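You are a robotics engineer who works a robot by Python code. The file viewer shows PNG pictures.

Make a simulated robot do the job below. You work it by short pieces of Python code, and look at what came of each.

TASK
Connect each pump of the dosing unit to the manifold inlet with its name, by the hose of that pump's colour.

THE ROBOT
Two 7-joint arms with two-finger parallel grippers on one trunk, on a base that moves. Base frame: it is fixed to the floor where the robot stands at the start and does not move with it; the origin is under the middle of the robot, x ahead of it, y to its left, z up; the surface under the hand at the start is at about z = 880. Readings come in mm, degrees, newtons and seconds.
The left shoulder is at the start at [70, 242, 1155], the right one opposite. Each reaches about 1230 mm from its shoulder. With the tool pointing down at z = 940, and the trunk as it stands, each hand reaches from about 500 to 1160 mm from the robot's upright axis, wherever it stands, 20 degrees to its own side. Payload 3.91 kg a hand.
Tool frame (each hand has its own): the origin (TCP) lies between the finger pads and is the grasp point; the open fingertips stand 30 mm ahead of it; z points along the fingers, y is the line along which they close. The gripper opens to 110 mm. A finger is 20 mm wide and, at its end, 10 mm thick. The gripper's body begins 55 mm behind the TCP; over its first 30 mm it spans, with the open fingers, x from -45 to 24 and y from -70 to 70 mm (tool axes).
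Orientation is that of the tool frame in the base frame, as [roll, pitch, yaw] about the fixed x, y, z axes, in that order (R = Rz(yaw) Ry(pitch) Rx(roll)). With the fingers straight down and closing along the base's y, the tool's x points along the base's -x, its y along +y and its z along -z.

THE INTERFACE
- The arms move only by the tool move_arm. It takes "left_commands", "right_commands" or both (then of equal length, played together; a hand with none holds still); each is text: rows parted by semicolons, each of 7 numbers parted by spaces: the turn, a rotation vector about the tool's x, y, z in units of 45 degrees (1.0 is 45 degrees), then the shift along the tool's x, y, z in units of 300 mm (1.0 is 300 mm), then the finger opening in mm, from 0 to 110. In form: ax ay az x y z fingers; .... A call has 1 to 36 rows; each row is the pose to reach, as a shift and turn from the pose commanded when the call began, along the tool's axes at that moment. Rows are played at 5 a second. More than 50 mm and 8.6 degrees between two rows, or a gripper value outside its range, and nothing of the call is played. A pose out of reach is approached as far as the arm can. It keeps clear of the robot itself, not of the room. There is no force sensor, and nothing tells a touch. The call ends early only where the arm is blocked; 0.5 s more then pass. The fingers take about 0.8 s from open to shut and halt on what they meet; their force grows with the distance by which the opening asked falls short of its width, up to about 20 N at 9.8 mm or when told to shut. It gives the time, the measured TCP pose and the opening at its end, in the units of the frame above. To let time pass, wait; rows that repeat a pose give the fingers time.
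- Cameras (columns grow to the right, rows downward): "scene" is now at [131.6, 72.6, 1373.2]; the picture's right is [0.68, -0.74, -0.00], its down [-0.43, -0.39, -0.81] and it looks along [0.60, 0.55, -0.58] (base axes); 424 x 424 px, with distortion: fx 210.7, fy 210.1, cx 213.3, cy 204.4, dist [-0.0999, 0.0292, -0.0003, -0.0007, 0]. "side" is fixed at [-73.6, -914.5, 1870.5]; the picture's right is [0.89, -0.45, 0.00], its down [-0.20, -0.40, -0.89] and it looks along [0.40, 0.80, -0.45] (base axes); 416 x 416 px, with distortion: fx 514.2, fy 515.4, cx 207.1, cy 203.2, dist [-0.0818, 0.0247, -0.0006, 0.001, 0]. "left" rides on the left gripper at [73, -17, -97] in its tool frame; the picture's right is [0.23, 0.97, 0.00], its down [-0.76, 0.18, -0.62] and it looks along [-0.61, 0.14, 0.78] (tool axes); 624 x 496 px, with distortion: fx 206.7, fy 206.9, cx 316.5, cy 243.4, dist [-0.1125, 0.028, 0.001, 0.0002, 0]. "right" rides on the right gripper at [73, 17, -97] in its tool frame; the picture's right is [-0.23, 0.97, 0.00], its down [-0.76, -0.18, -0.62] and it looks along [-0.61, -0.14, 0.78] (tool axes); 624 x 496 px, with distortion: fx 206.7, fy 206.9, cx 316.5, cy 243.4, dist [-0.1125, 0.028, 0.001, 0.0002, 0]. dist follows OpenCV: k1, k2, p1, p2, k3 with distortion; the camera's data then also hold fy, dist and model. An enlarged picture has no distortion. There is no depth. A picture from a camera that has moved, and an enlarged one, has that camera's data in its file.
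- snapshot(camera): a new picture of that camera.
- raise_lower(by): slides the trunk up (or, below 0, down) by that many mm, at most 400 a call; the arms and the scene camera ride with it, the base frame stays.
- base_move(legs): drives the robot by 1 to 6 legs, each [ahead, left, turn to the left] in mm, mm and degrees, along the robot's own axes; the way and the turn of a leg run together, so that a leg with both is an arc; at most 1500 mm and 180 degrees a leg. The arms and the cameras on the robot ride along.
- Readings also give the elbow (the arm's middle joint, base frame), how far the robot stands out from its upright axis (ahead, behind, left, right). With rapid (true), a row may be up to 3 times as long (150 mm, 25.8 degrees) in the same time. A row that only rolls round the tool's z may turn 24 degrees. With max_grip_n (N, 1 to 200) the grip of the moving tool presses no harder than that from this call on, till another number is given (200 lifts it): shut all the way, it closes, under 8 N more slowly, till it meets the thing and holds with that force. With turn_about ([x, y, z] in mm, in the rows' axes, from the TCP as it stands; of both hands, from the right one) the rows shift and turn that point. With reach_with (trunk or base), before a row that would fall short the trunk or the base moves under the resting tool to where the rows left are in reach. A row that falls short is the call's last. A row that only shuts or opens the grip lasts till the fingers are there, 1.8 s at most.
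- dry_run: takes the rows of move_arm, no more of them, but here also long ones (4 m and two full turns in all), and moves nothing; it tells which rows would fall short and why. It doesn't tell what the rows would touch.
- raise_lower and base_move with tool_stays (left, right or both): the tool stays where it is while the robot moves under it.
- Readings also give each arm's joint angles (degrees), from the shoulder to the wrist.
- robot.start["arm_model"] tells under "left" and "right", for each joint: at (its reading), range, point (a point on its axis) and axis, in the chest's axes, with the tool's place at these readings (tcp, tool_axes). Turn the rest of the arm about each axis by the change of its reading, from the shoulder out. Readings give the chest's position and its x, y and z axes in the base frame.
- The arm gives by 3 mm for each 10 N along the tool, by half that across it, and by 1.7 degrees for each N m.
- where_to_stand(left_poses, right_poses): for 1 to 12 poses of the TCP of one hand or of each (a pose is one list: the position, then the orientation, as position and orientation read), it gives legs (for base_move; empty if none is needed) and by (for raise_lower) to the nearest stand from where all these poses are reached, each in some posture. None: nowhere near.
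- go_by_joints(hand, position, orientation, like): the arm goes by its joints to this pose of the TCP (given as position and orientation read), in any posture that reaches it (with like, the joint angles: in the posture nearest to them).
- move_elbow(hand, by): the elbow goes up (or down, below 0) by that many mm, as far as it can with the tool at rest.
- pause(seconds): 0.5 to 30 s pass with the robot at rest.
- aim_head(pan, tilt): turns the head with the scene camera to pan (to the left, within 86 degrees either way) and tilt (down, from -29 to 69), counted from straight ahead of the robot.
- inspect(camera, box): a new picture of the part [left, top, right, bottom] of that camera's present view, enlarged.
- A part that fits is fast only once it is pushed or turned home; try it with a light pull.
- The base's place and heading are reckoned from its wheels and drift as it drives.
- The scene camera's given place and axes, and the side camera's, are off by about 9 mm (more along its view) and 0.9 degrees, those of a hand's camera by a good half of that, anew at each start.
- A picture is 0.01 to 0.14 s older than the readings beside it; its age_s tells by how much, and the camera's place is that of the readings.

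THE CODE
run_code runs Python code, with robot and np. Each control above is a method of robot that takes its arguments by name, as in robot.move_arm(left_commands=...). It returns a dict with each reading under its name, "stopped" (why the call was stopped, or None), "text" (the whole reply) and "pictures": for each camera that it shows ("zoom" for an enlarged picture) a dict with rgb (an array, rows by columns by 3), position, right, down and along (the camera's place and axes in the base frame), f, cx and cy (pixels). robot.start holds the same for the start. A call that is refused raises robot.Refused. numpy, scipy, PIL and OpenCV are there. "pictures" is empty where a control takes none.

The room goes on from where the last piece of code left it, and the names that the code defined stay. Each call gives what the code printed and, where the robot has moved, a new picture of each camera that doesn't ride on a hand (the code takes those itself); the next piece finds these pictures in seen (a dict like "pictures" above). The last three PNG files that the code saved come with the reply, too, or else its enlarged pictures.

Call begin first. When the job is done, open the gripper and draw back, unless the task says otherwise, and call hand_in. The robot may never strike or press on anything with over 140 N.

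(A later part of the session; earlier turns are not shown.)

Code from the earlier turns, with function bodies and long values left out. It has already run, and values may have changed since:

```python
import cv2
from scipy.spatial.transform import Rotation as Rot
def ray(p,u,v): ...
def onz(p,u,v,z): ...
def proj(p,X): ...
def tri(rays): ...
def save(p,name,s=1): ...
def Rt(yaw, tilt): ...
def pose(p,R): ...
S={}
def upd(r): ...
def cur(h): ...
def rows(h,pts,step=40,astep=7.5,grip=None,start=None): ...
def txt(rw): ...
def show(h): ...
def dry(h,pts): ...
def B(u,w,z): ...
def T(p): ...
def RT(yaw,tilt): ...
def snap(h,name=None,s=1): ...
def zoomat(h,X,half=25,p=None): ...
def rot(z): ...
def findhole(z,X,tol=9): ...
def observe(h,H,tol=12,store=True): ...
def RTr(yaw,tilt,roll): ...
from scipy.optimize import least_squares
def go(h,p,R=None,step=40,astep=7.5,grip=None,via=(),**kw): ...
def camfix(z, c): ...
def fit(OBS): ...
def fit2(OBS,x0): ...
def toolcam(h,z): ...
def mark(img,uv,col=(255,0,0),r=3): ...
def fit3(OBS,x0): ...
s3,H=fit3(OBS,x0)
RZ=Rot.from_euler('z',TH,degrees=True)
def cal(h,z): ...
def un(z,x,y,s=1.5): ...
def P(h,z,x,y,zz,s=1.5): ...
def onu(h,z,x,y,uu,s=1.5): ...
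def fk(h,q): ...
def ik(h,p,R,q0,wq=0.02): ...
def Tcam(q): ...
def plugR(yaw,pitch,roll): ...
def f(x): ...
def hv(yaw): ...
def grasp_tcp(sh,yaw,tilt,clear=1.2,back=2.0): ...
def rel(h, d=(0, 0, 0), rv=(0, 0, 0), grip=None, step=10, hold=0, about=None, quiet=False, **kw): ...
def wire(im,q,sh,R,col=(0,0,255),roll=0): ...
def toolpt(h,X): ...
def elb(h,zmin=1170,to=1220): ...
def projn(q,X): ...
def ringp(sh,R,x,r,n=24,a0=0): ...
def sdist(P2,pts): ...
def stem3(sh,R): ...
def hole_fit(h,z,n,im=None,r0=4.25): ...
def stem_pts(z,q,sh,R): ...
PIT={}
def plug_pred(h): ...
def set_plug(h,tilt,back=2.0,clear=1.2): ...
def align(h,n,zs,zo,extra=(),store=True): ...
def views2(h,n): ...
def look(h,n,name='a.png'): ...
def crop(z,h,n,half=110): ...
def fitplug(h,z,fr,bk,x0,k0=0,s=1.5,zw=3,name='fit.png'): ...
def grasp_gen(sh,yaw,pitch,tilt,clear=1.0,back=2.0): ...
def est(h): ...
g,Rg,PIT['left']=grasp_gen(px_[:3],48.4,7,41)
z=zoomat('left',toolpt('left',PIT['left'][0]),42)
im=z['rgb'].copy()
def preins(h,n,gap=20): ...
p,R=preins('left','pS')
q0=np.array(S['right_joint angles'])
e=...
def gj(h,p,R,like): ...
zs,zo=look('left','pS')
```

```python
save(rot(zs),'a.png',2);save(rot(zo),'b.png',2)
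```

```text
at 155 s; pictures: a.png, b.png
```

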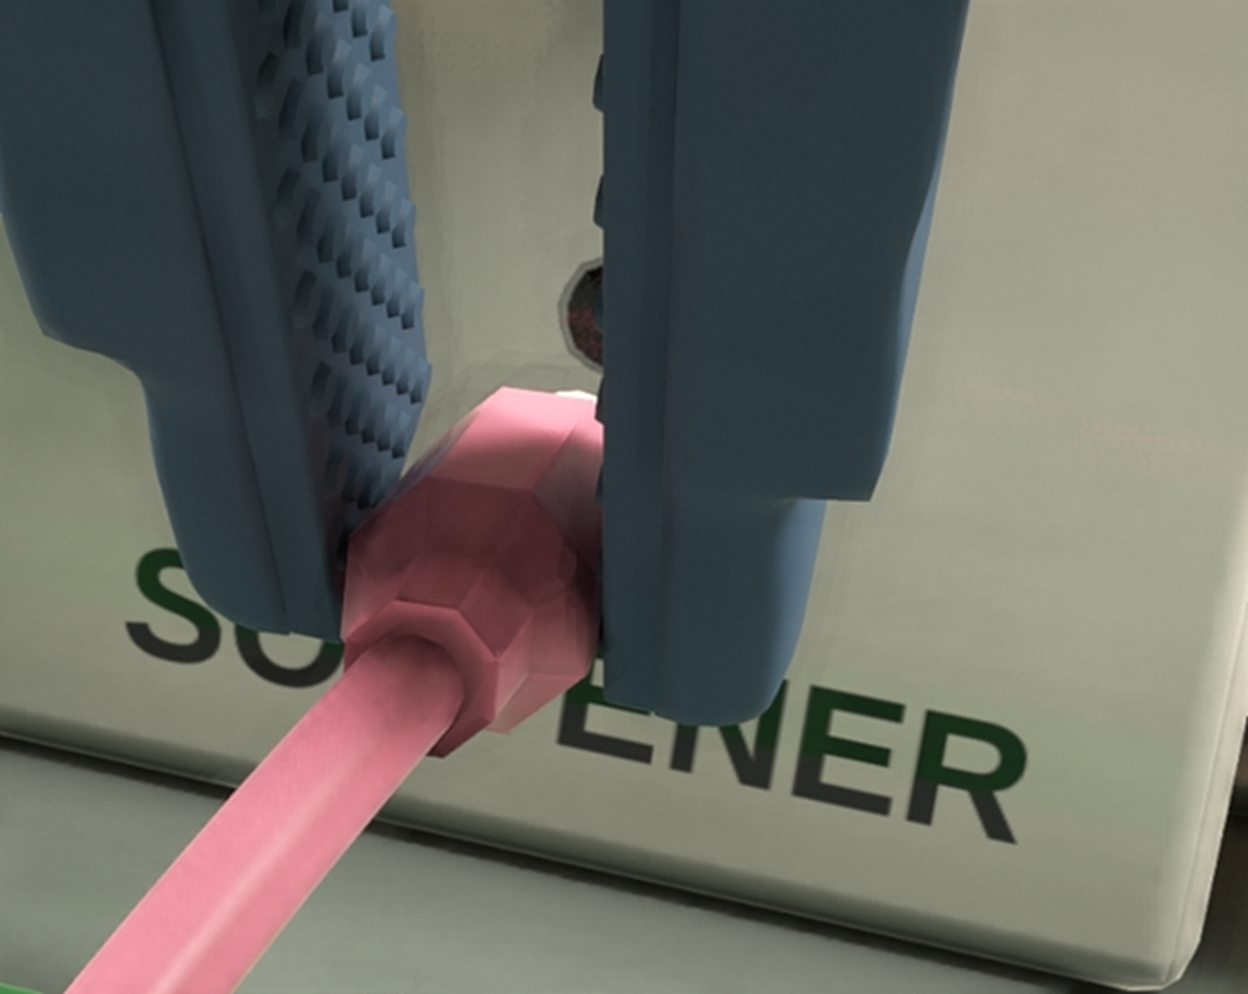

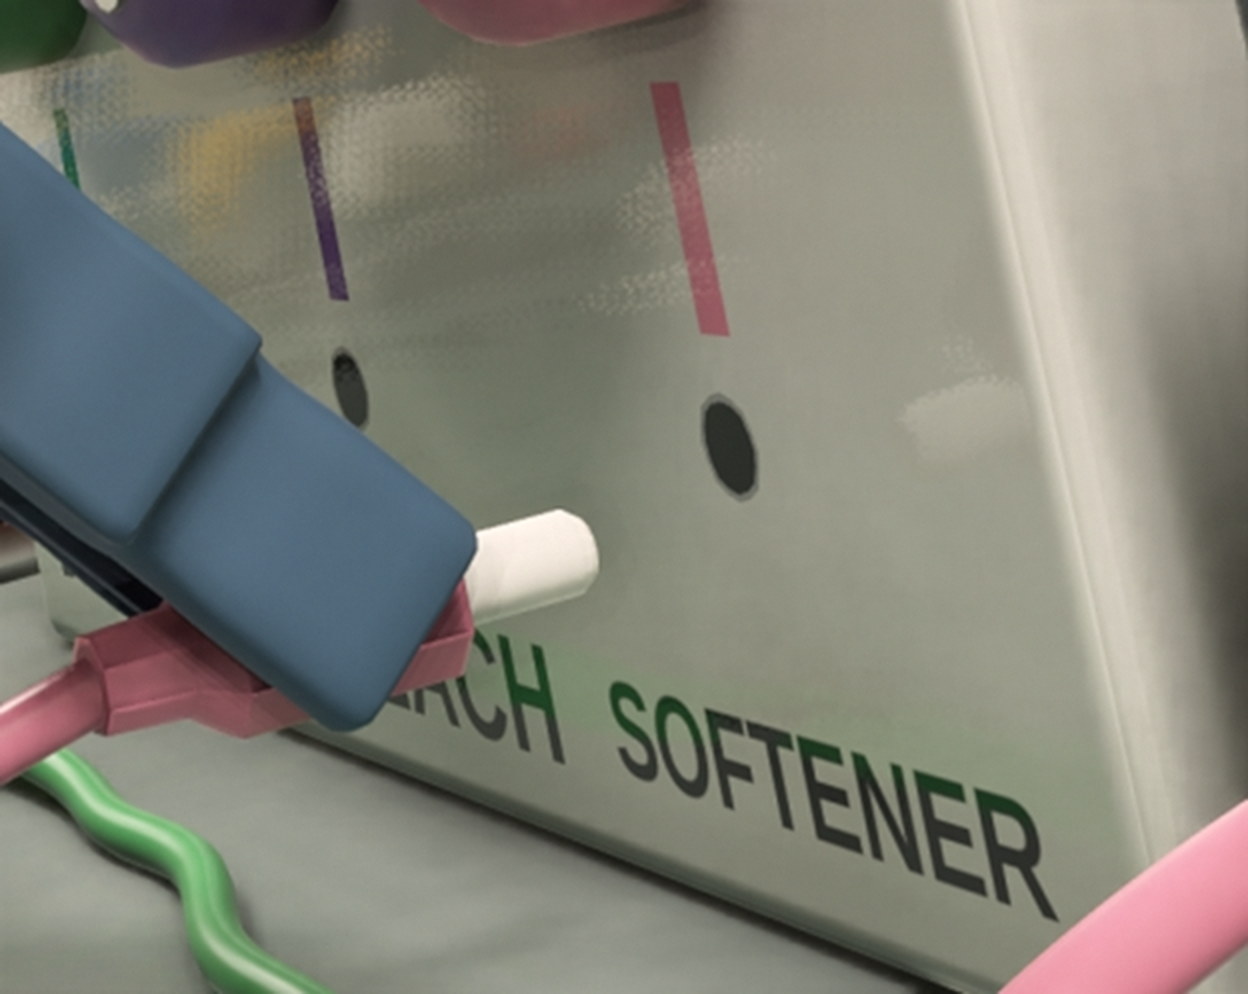

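```python
def hole_man(h,z,n,pts,s=2,r=4.92):
    q=Tcam(cal(h,z));X=T(H[n]);ring=projn(q,ringp(X,Rot.identity(),0,r,48));pts=np.array([un(z,*p,s) for p in pts])
    so=least_squares(lambda o:np.r_[sdist(ring+o,pts),o*0.02],[0,0]);off=so.x;d=(X-q['position'])@q['along']
    print(h,'hole manual shift mm',off*d/q['f'],'res',so.fun[:-2].std().round(2))
    q['position']=q['position']-(off[0]*q['right']+off[1]*q['down'])*d/q['f'];return q,pts
def align(h,n,zs,zo,extra=(),store=True,rim=(None,None),stems=(True,True),roll=0,s_=2,rigid=0):
    ho='left' if h=='right' else 'right'
    sh0,R0=plug_pred(h);V=[]
    for i,(hh,z) in enumerate(((h,zs),(ho,zo))):
        q,hp=hole_fit(hh,z,n,r0=4.35) if rim[i] is None else hole_man(hh,z,n,rim[i],s_)
        sp=np.zeros((0,2))
        if stems[i]:
            try: sp=stem_pts(z,q,sh0,R0)
            except Exception as e: print('no stem',hh)
        V.append((z,q,hp,sp))
    y0,p0,r0=R0.as_euler('ZYX',degrees=True);p0=-p0
    def mk(x): return x[:3],plugR(x[3],x[4],x[5])
    qt=toolcam(h,zs);known=np.vstack([projn(qt,ringp(*PIT[h],xx,8,4)) for xx in(0,-22)])
    def f(x):
        sh,R=mk(x);o=[]
        for z,q,hp,sp in V:
            if len(sp): o+=list(sdist(projn(q,stem3(sh,R)),sp))
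        for vi,xx,k,uv in extra:
            a=np.radians(45*k+roll);o+=list(3*(projn(V[vi][1],sh+R.apply([xx,8*np.cos(a),8*np.sin(a)]))[0]-un(V[vi][0],*uv,s_)))
        if rigid: o+=list(rigid*(np.vstack([projn(V[0][1],ringp(sh,R,xx,8,4)) for xx in(0,-22)])-known).ravel())
        return np.r_[o,(x[:3]-sh0)/2,(x[3]-y0)*2,(x[4]-p0)/2,(x[5]-r0)/10]
    s=least_squares(f,[*sh0,y0,p0,r0],loss='soft_l1');s=least_squares(f,s.x,loss='cauchy',f_scale=2)
    sh,R=mk(s.x);tip=sh+R.apply([16,0,0]);ims=[]
    for z,q,hp,sp in V:
        im=cv2.resize(z['rgb'],None,fx=2,fy=2,interpolation=cv2.INTER_CUBIC);q2=dict(q);q2['f']*=2;q2['cx']=q['cx']*2+.5;q2['cy']=q['cy']*2+.5
        wire(im,q2,sh,R,roll=roll)
        cv2.polylines(im,[(projn(q2,ringp(T(H[n]),Rot.identity(),0,4.35))*16).astype(np.int32)],True,(0,255,0),1,cv2.LINE_AA,4)
        for p in np.vstack([hp,sp[::4]]): cv2.circle(im,(int(p[0]*2+1),int(p[1]*2+1)),1,(255,0,0),-1)
        c=projn(q2,tip-R.apply([14,0,0]))[0].astype(int);im=cv2.copyMakeBorder(im,400,400,400,400,0)[c[1]+400-330:c[1]+400+330,c[0]+400-330:c[0]+400+330]
        ims.append(im[::-1,::-1])
    save(np.hstack(ims),'fit.png')
    d=T(H[n])-tip;print('tip to hole',d,'yaw,pitch,roll',s.x[3:],'pred diff',sh-sh0,'pred ang',round(y0,2),round(p0,2))
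    if store:
        # plug in the tool frame, through the hand's own camera (free of reading noise)
        q=V[0][1];M=np.array([q['right'],q['down'],q['along']]);Mt=np.array([qt['right'],qt['down'],qt['along']])
        A=Mt.T@M;PIT[h]=(qt['position']+A@(sh-q['position']),Rot.from_matrix(A)*R);print('PIT',PIT[h][0])
    return d,s.x[3:5]
d,an=align('left','pS',zs,zo,rim=([(598,258),(580,265),(567,284),(559,309),(565,340),(585,364),(600,372)],None),stems=(False,True),roll=-32,
 extra=[(0,0,2,(503,386)),(0,0,3,(590,399)),(0,-22,1,(350,541)),(0,-22,2,(428,479)),(0,-22,3,(533,490)),(0,-22,5,(589,670)),(0,-22,6,(508,732)),(0,-22,0,(342,638)),(1,0,5,(474,629)),(1,0,6,(466,672)),(1,-22,6,(246,737))])
```

```text
left hole manual shift mm [-0.    0.04] res 0.48
right hole n 48 inl 48 shift mm [ 0.54 -0.17] r 4.46
tip to hole [18.13  0.26  4.77] yaw,pitch,roll [ 1.5  -1.47  6.68] pred diff [-1.5   0.56  2.  ] pred ang 0.0 0.0
PIT [-5.2   0.11 34.61]
at 155 s; pictures: fit.png
```

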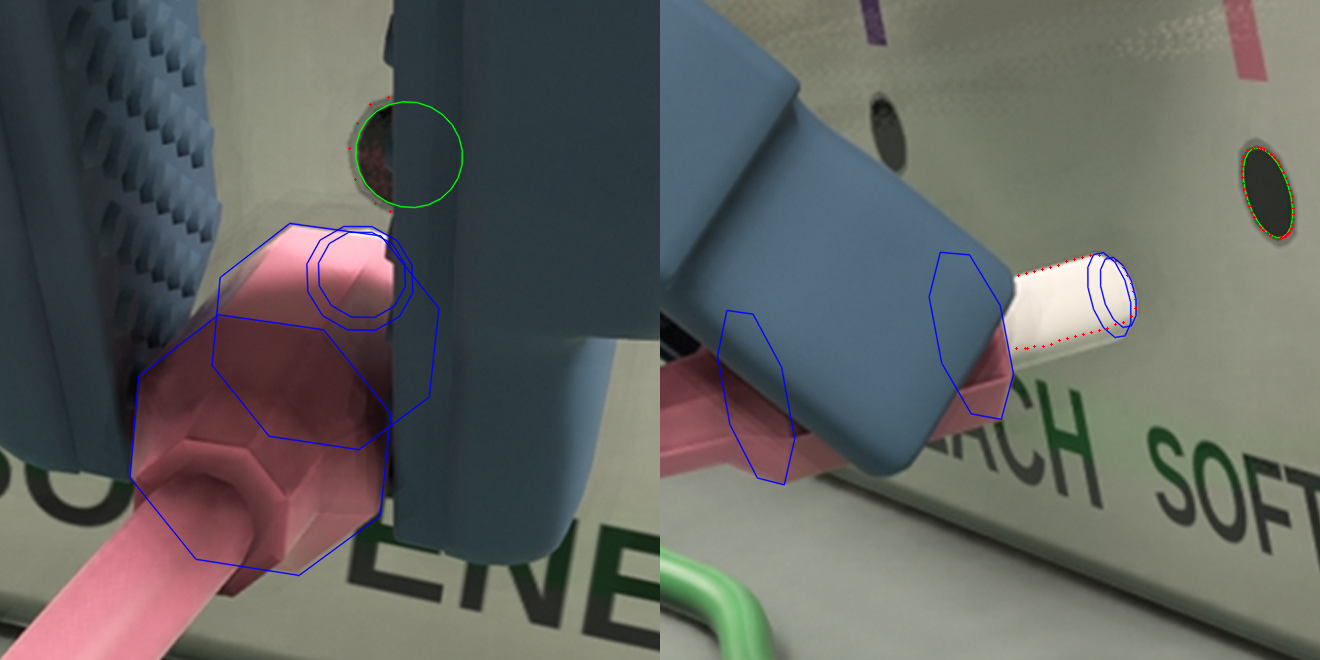

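```python
def tip_tool(h): return PIT[h][0]+PIT[h][1].apply([16,0,0])
rel('left',[12,0.3,4.8],[0,-1.3,-1.3],step=4,about=tip_tool('left'))
zs,zo=views2('left','pS');save(rot(zs),'a.png',2);save(rot(zo),'b.png',2)
```

```text
left T [871.37 268.93 955.2 ] moved [9.33 1.12 7.4 ] gap 14.7 t 156.6
at 157 s; pictures: scene, side, a.png, b.png
```

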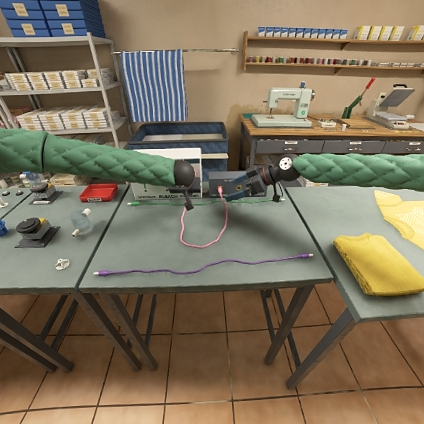

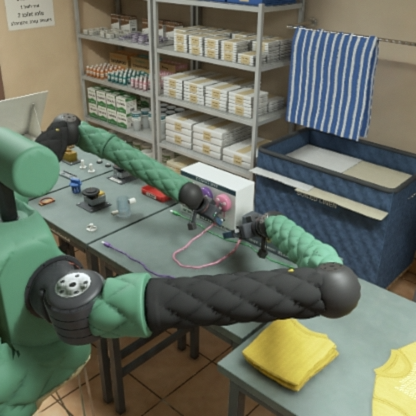

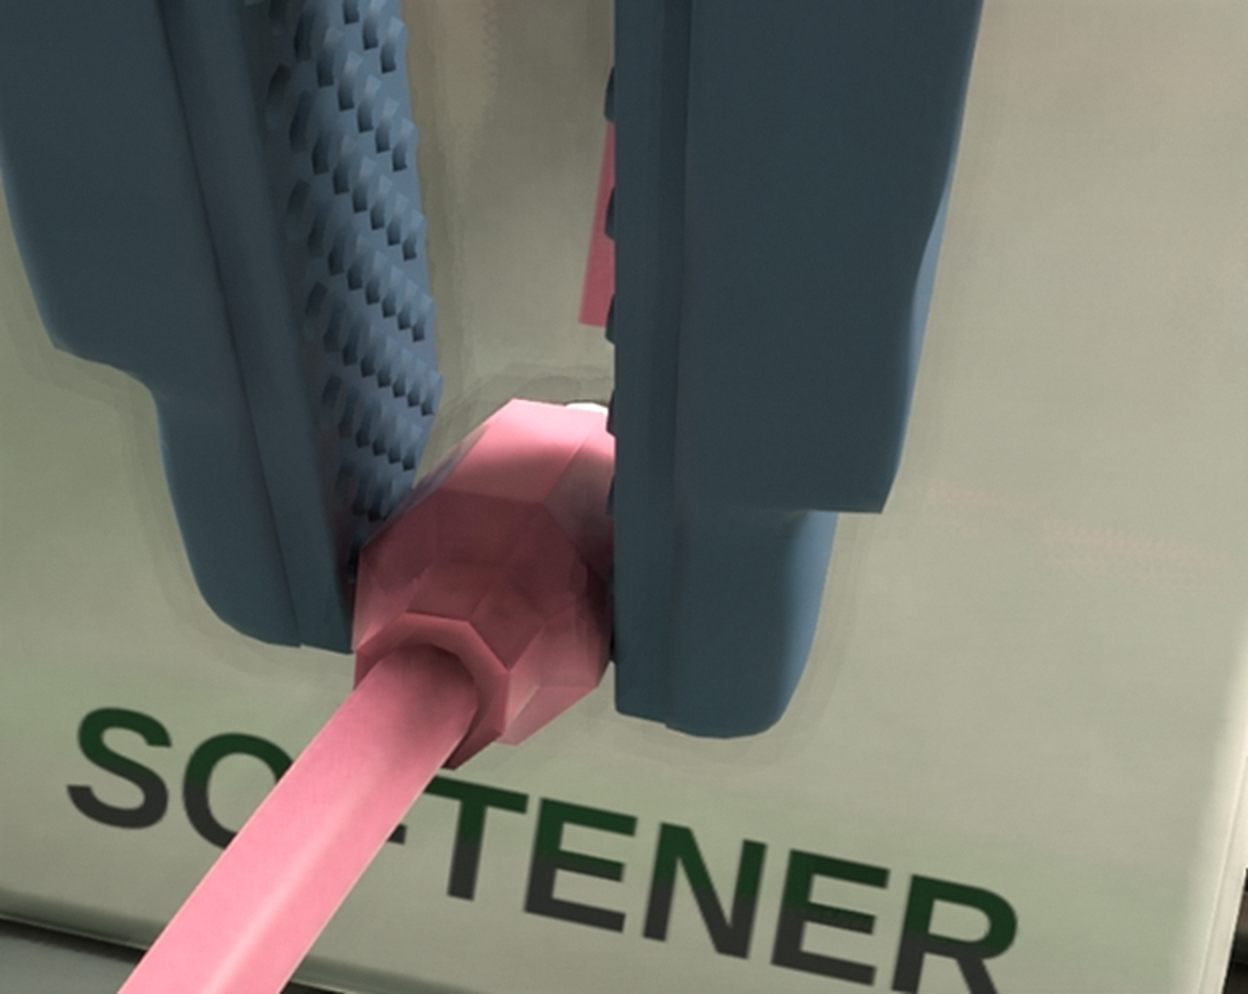

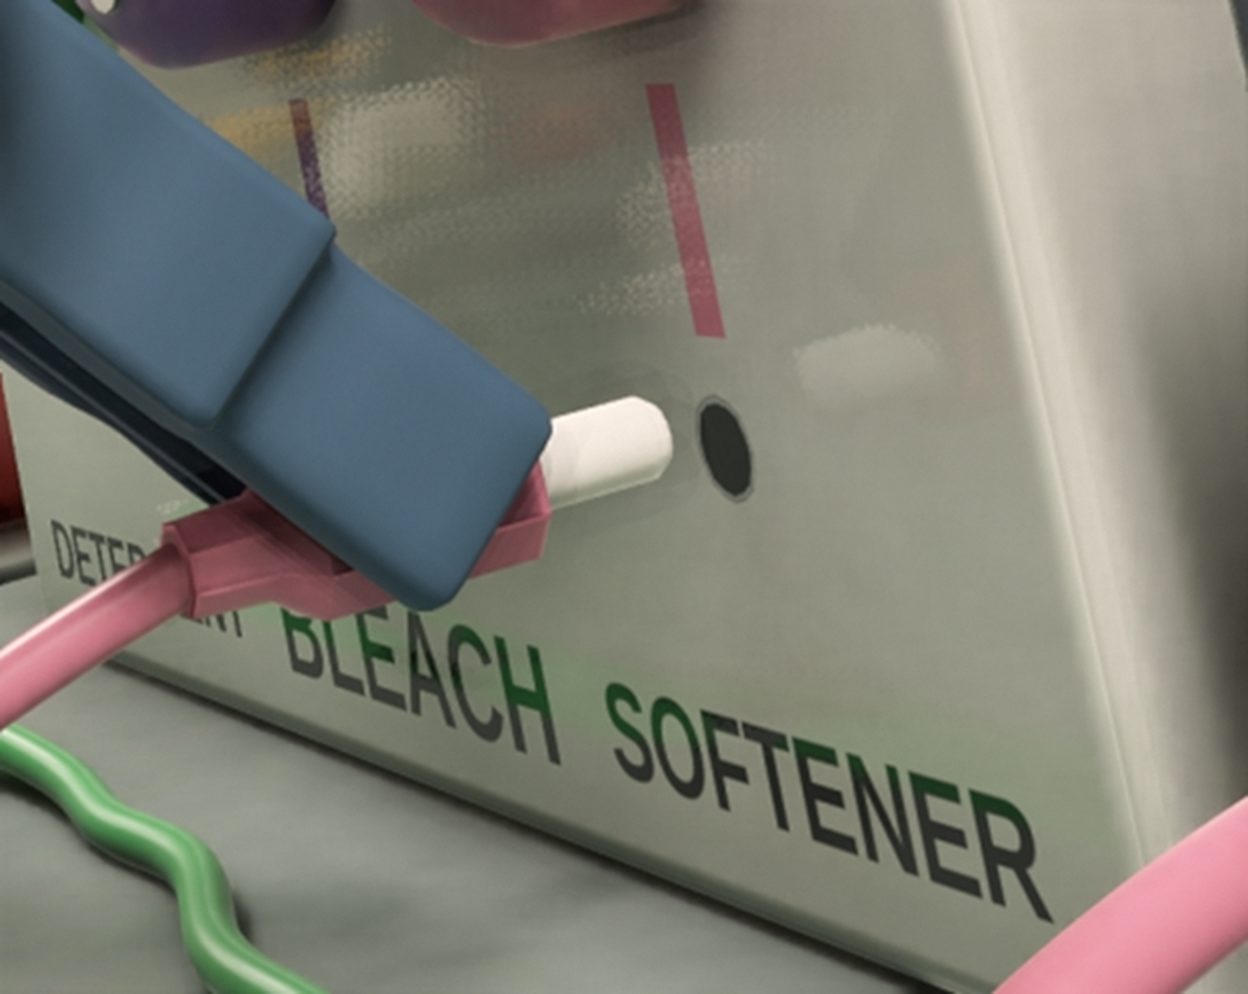

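```python
qo,_=hole_fit('right',zo,'pS',r0=4.35)
for uv in((697,336),(725,338)):
    o,dd=ray(qo,*un(zo,*uv,2));print(o+dd*(T(H['pS'])[0]-o[0])/dd[0]-T(H['pS']))
_hm=hole_man
def hole_man(h,z,n,pts,s=2,r=4.92):
    if isinstance(pts,dict):
        q=Tcam(cal(h,z));X=T(H[n]);off=np.mean([np.array(un(z,*uv,s))-projn(q,X+np.array(k))[0] for k,uv in pts.items()],0);d=(X-q['position'])@q['along']
        print(h,'landmark shift mm',off*d/q['f']);q['position']=q['position']-(off[0]*q['right']+off[1]*q['down'])*d/q['f']
        return q,np.array([un(z,*uv,s) for uv in pts.values()])
    return _hm(h,z,n,pts,s,r)
d,an=align('left','pS',zs,zo,rim=({(0,2.5,11):(581,323)},None),stems=(False,True),roll=-32,rigid=2,store=False,
 extra=[(1,0,5,(550,513)),(1,0,6,(542,556)),(1,-22,6,(326,620))])
```

```text
right hole n 48 inl 48 shift mm [ 0.54 -0.12] r 4.46
[ 0.    0.89 10.92]
[ 0.   -4.48 10.98]
left landmark shift mm [-0.51 -0.26]
right hole n 48 inl 48 shift mm [ 0.54 -0.12] r 4.46
tip to hole [ 7.27 -0.08 -3.44] yaw,pitch,roll [-0.14 -0.29  6.9 ] pred diff [2.12 0.67 0.35] pred ang 0.15 -0.14
at 157 s; pictures: fit.png
```

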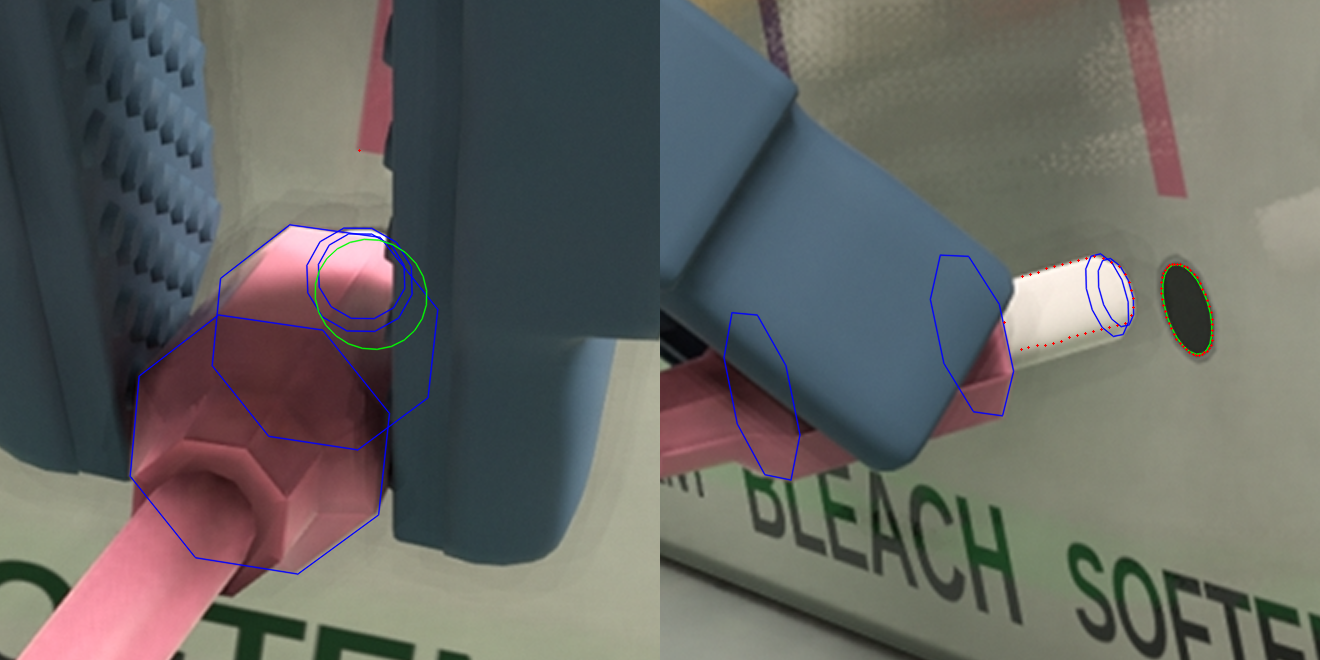

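```python
rel('left',[3,0,-3.3],step=2)
zs,zo=views2('left','pS');save(np.hstack([rot(zs)[:490],rot(zo)[:490]]),'a.png');save(rot(zs),'b.png',2)
```

```text
left T [874.01 271.87 951.3 ] moved [ 2.64  2.95 -3.7 ] gap 14.7 t 157.9
at 158 s; pictures: scene, side, a.png, b.png
```

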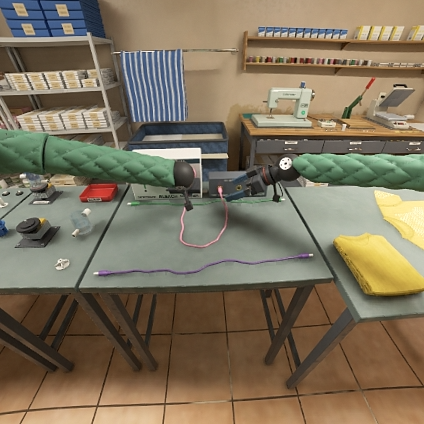

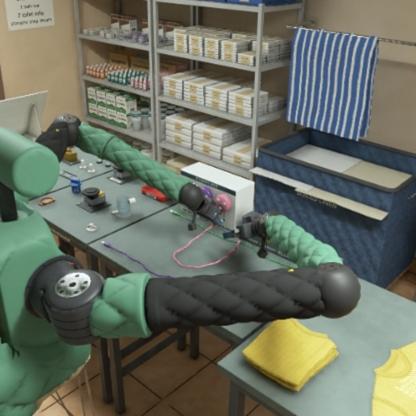

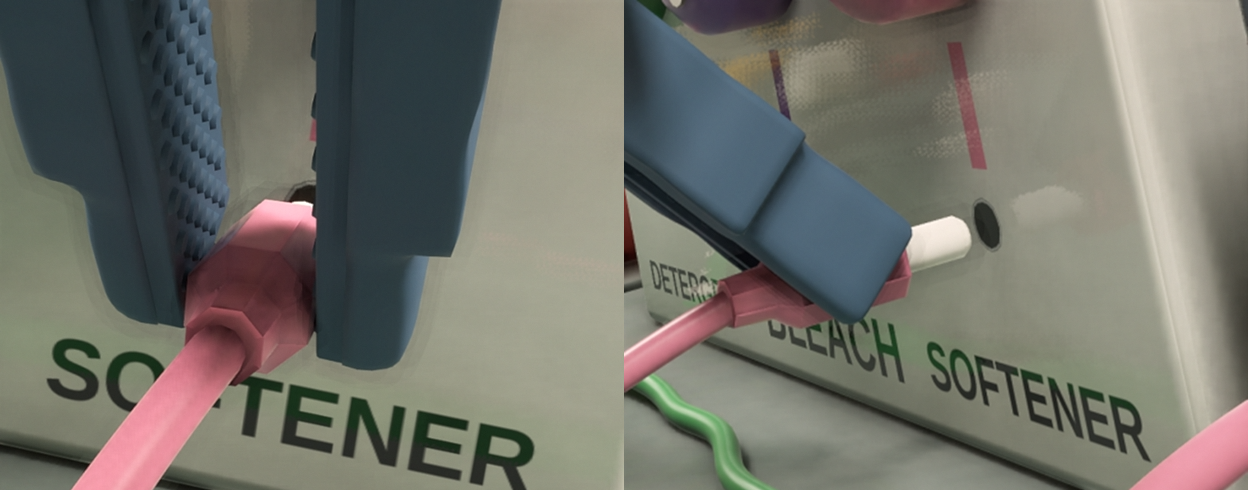

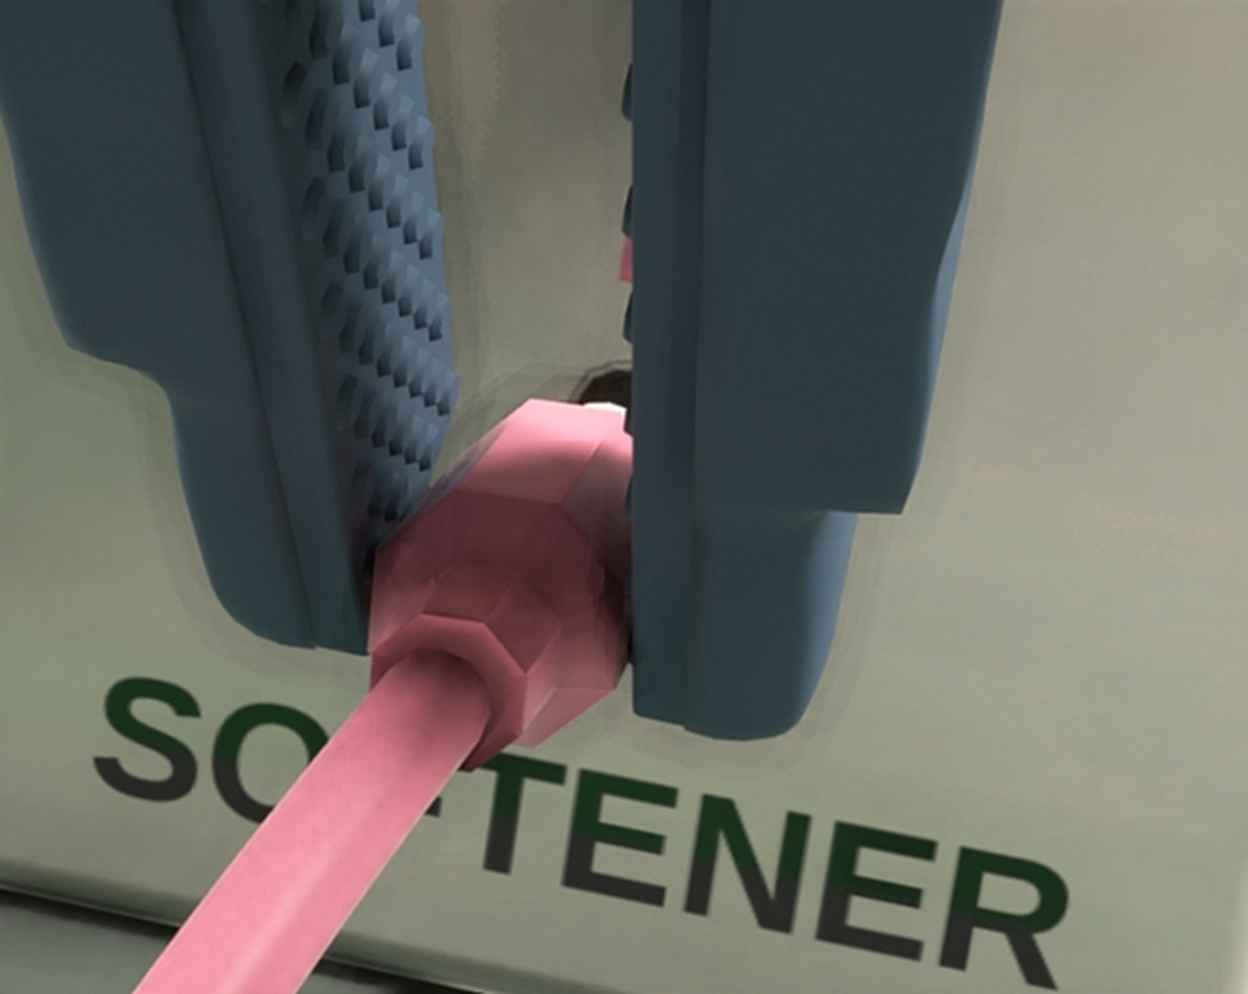

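```python
LM=(0.8,2.65,10.9)
d,an=align('left','pS',zs,zo,rim=({LM:(618,281)},None),stems=(False,True),roll=-32,rigid=2,store=False)
```

```text
left landmark shift mm [-0.14  0.16]
right hole n 48 inl 48 shift mm [ 0.55 -0.09] r 4.46
tip to hole [ 4.95 -1.44  0.53] yaw,pitch,roll [-0.08 -0.31  6.96] pred diff [ 1.97 -0.73 -0.12] pred ang 0.05 -0.14
at 158 s; pictures: fit.png
```

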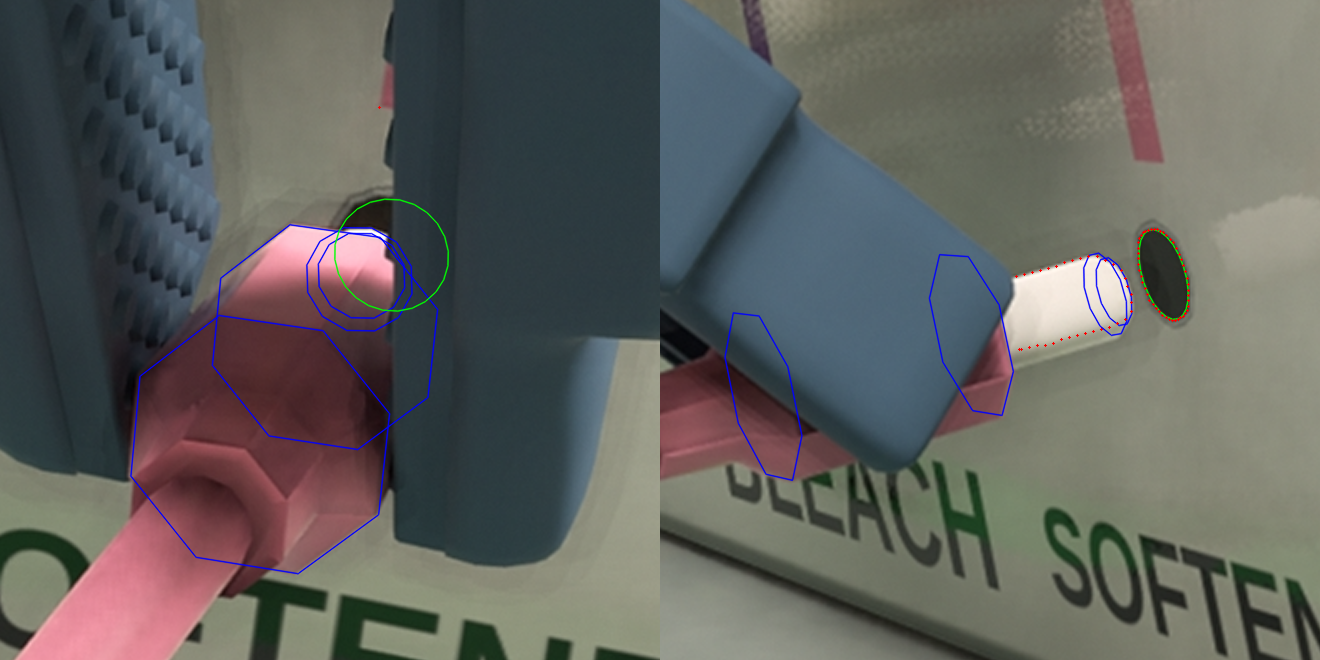

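```python
rel('left',[3.5,-1.3,0.6],step=2)
zs,zo=views2('left','pS');save(np.hstack([rot(zs)[:490],rot(zo)[:490]]),'a.png');save(rot(zs),'b.png',2)
```

```text
left T [878.83 269.37 953.  ] moved [ 4.99 -2.35  1.5 ] gap 14.7 t 159.1
at 160 s; pictures: scene, side, a.png, b.png
```

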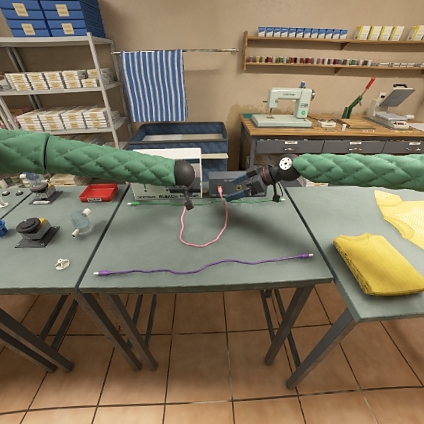

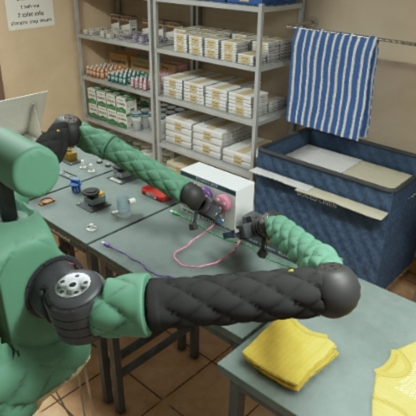

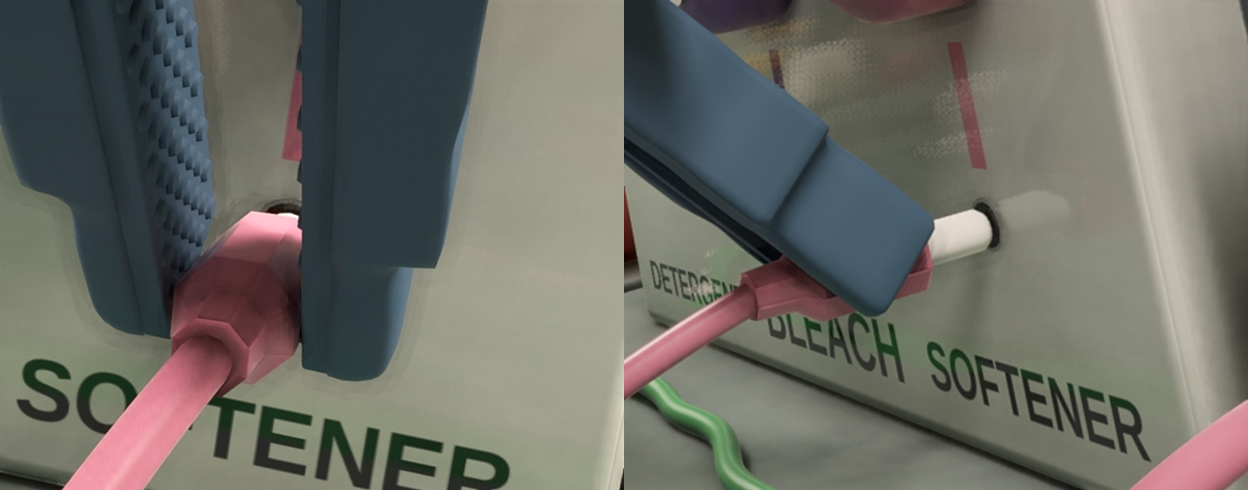

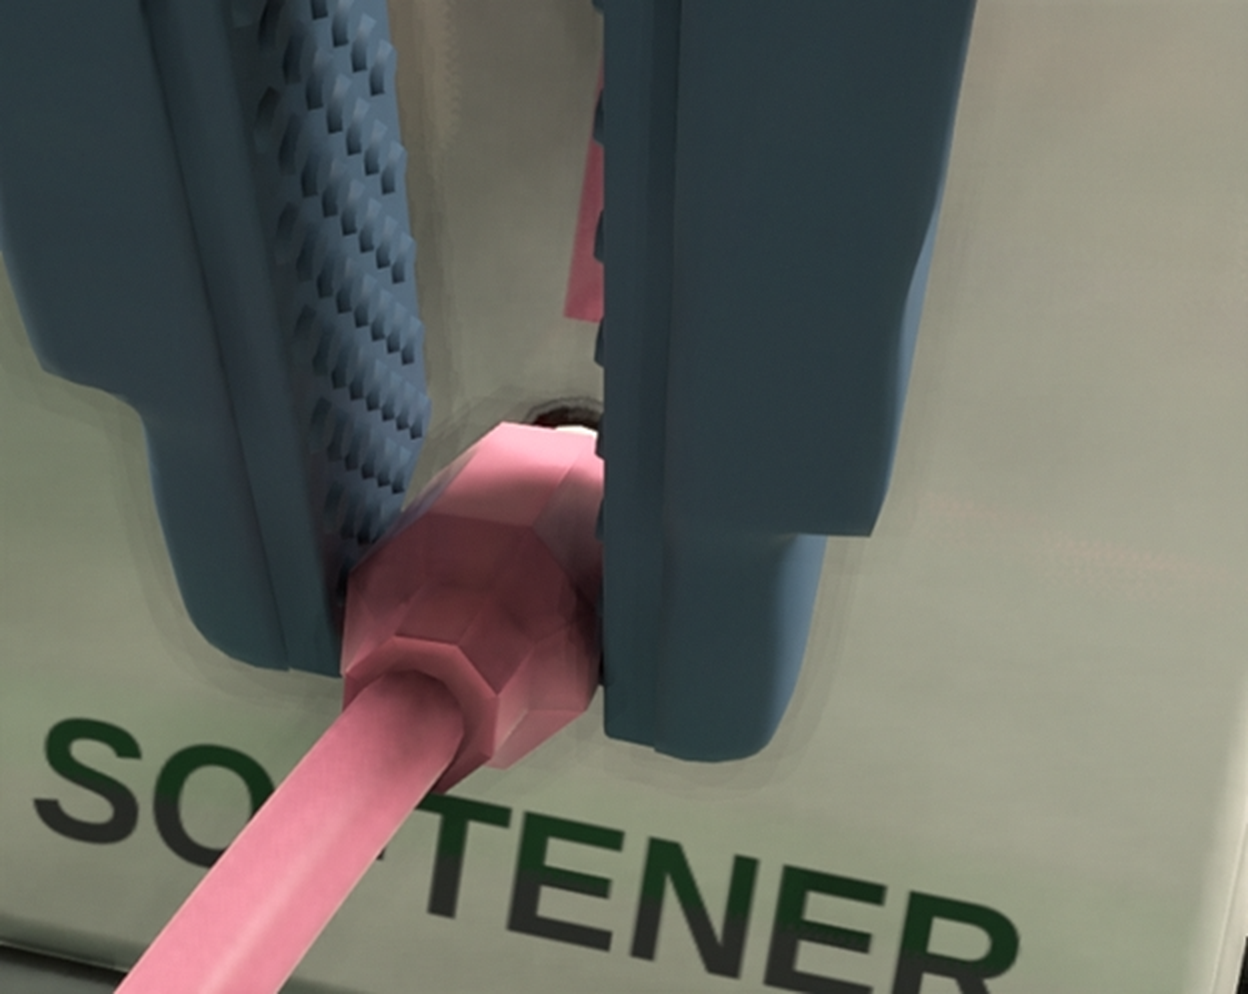

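```python
rel('left',[9,0.4,0.1],step=1.5)
zs,zo=look('left','pS')
save(rot(zoomat('right',B(895,270,985),55)),'b.png',1.5)
```

```text
left T [884.72 269.35 951.9 ] moved [ 6.11  0.   -1.2 ] gap 14.7 t 161.3
TCP [884.72 269.35 951.9 ] shoulder [911.74 269.07 929.66]
at 162 s; pictures: scene, side, a.png, b.png
```

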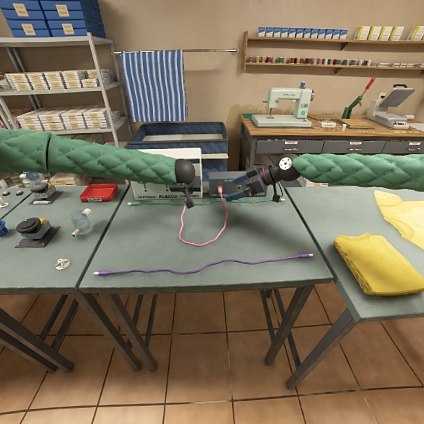

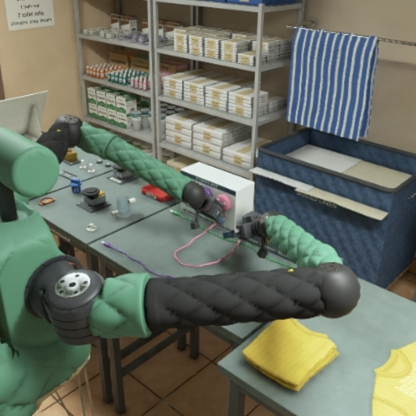

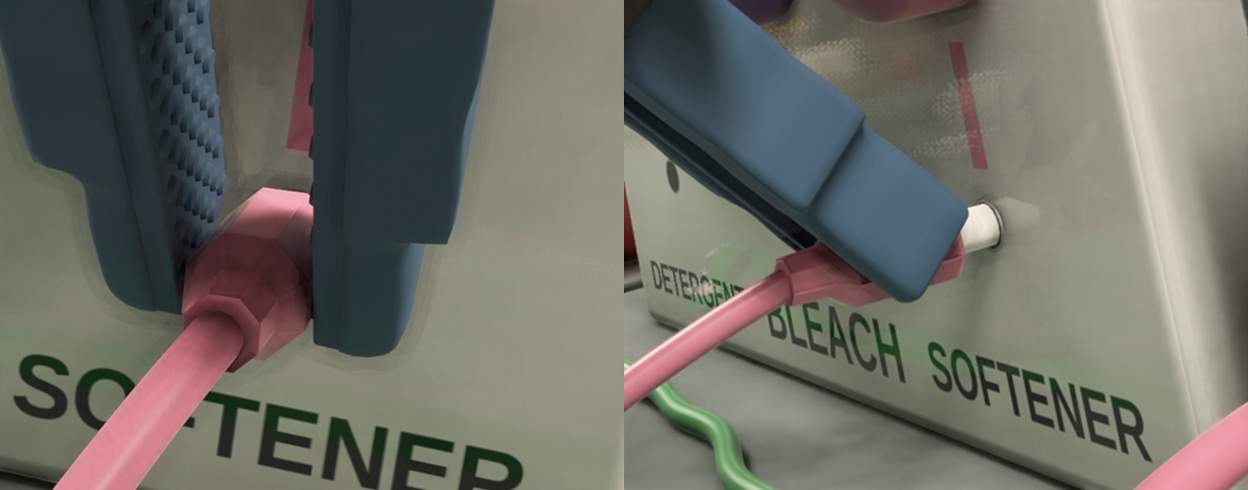

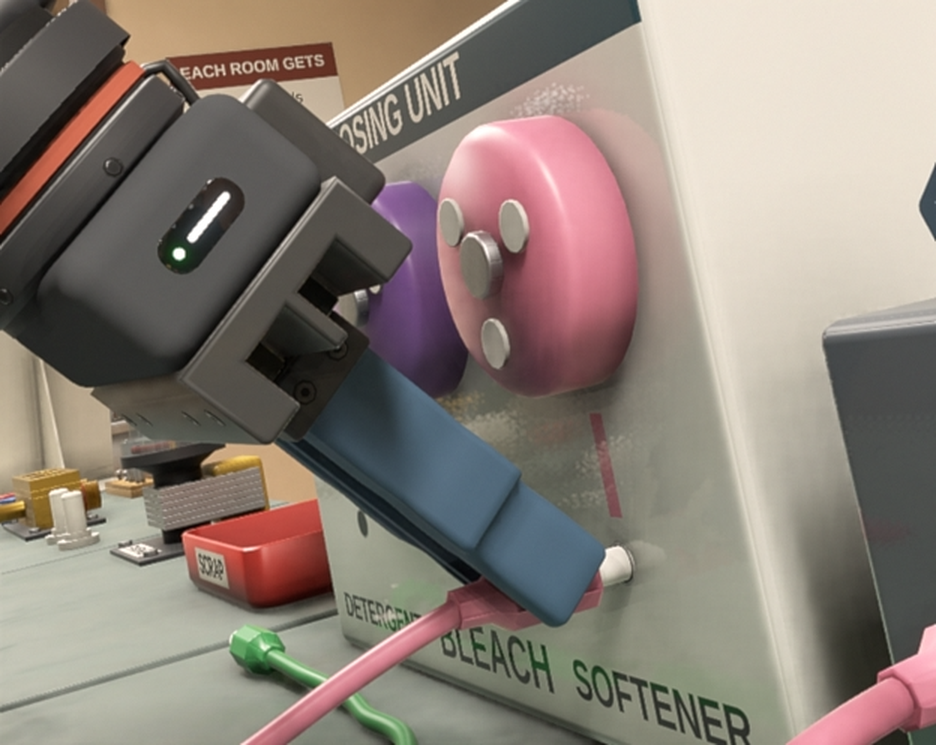

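```python
rel('left',[10,0,0],step=1.5,hold=2)
zs,zo=look('left','pS');save(crop(zo,'right','pS'),'b.png',2)
```

```text
left T [891.24 270.16 952.  ] moved [6.53 0.8  0.1 ] gap 14.7 t 163.7
TCP [891.24 270.16 952.  ] shoulder [917.95 269.62 929.38]
at 164 s; pictures: scene, side, a.png, b.png
```

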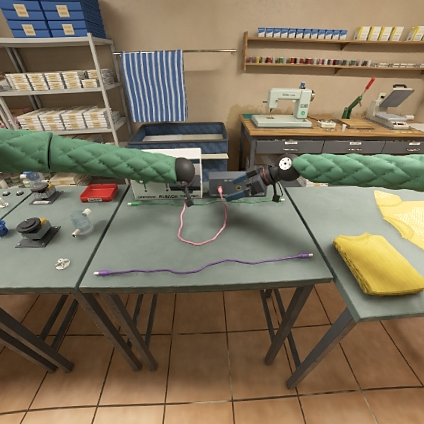

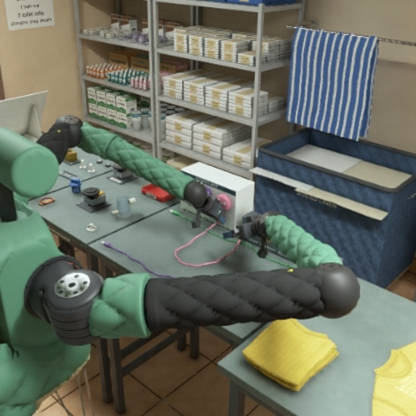

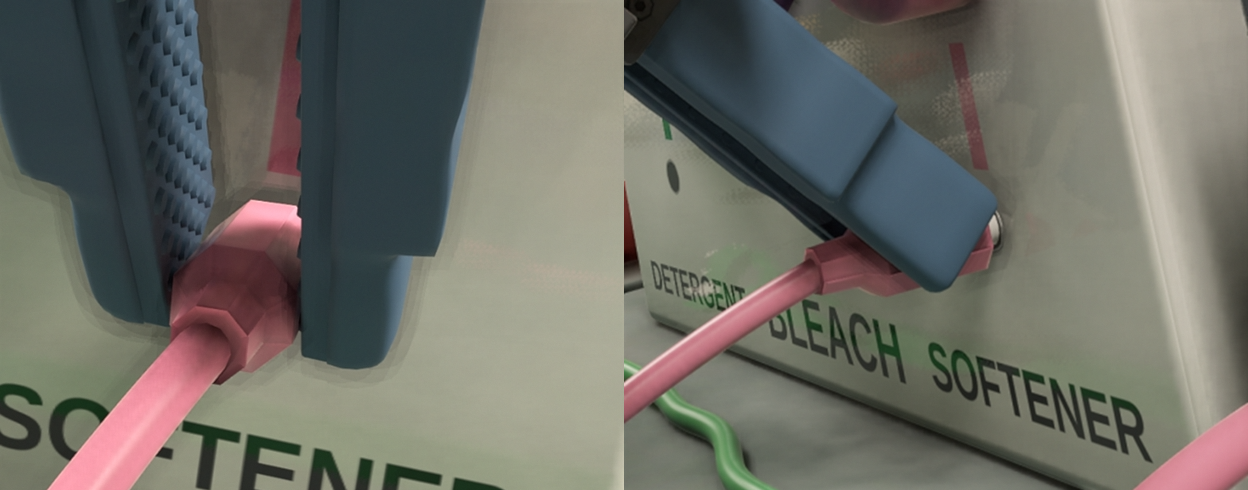

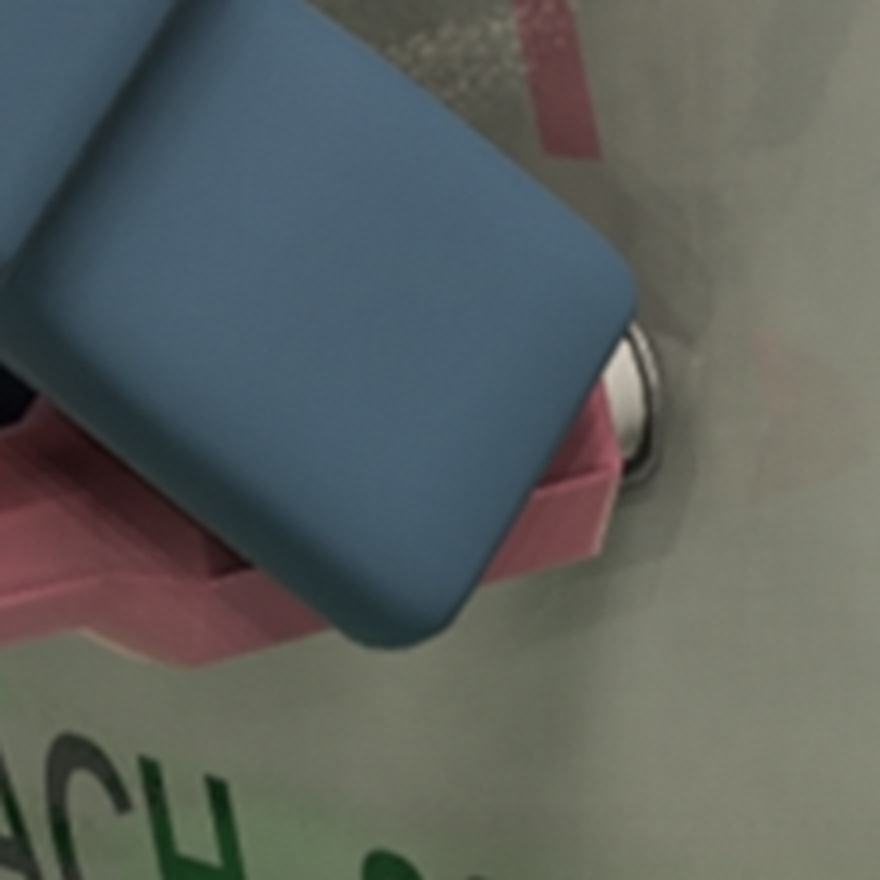

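```python
ims=[crop(zo,'right','pS')]
rel('left',[5,0,0],step=1,hold=3)
zs,zo=look('left','pS');ims.append(crop(zo,'right','pS'));save(np.hstack(ims),'b.png',1.4)
```

```text
left T [894.64 270.35 952.7 ] moved [3.4  0.19 0.7 ] gap 14.7 t 165.9
TCP [894.6  270.25 952.7 ] shoulder [921.43 269.92 930.22]
at 166 s; pictures: scene, side, a.png, b.png
```

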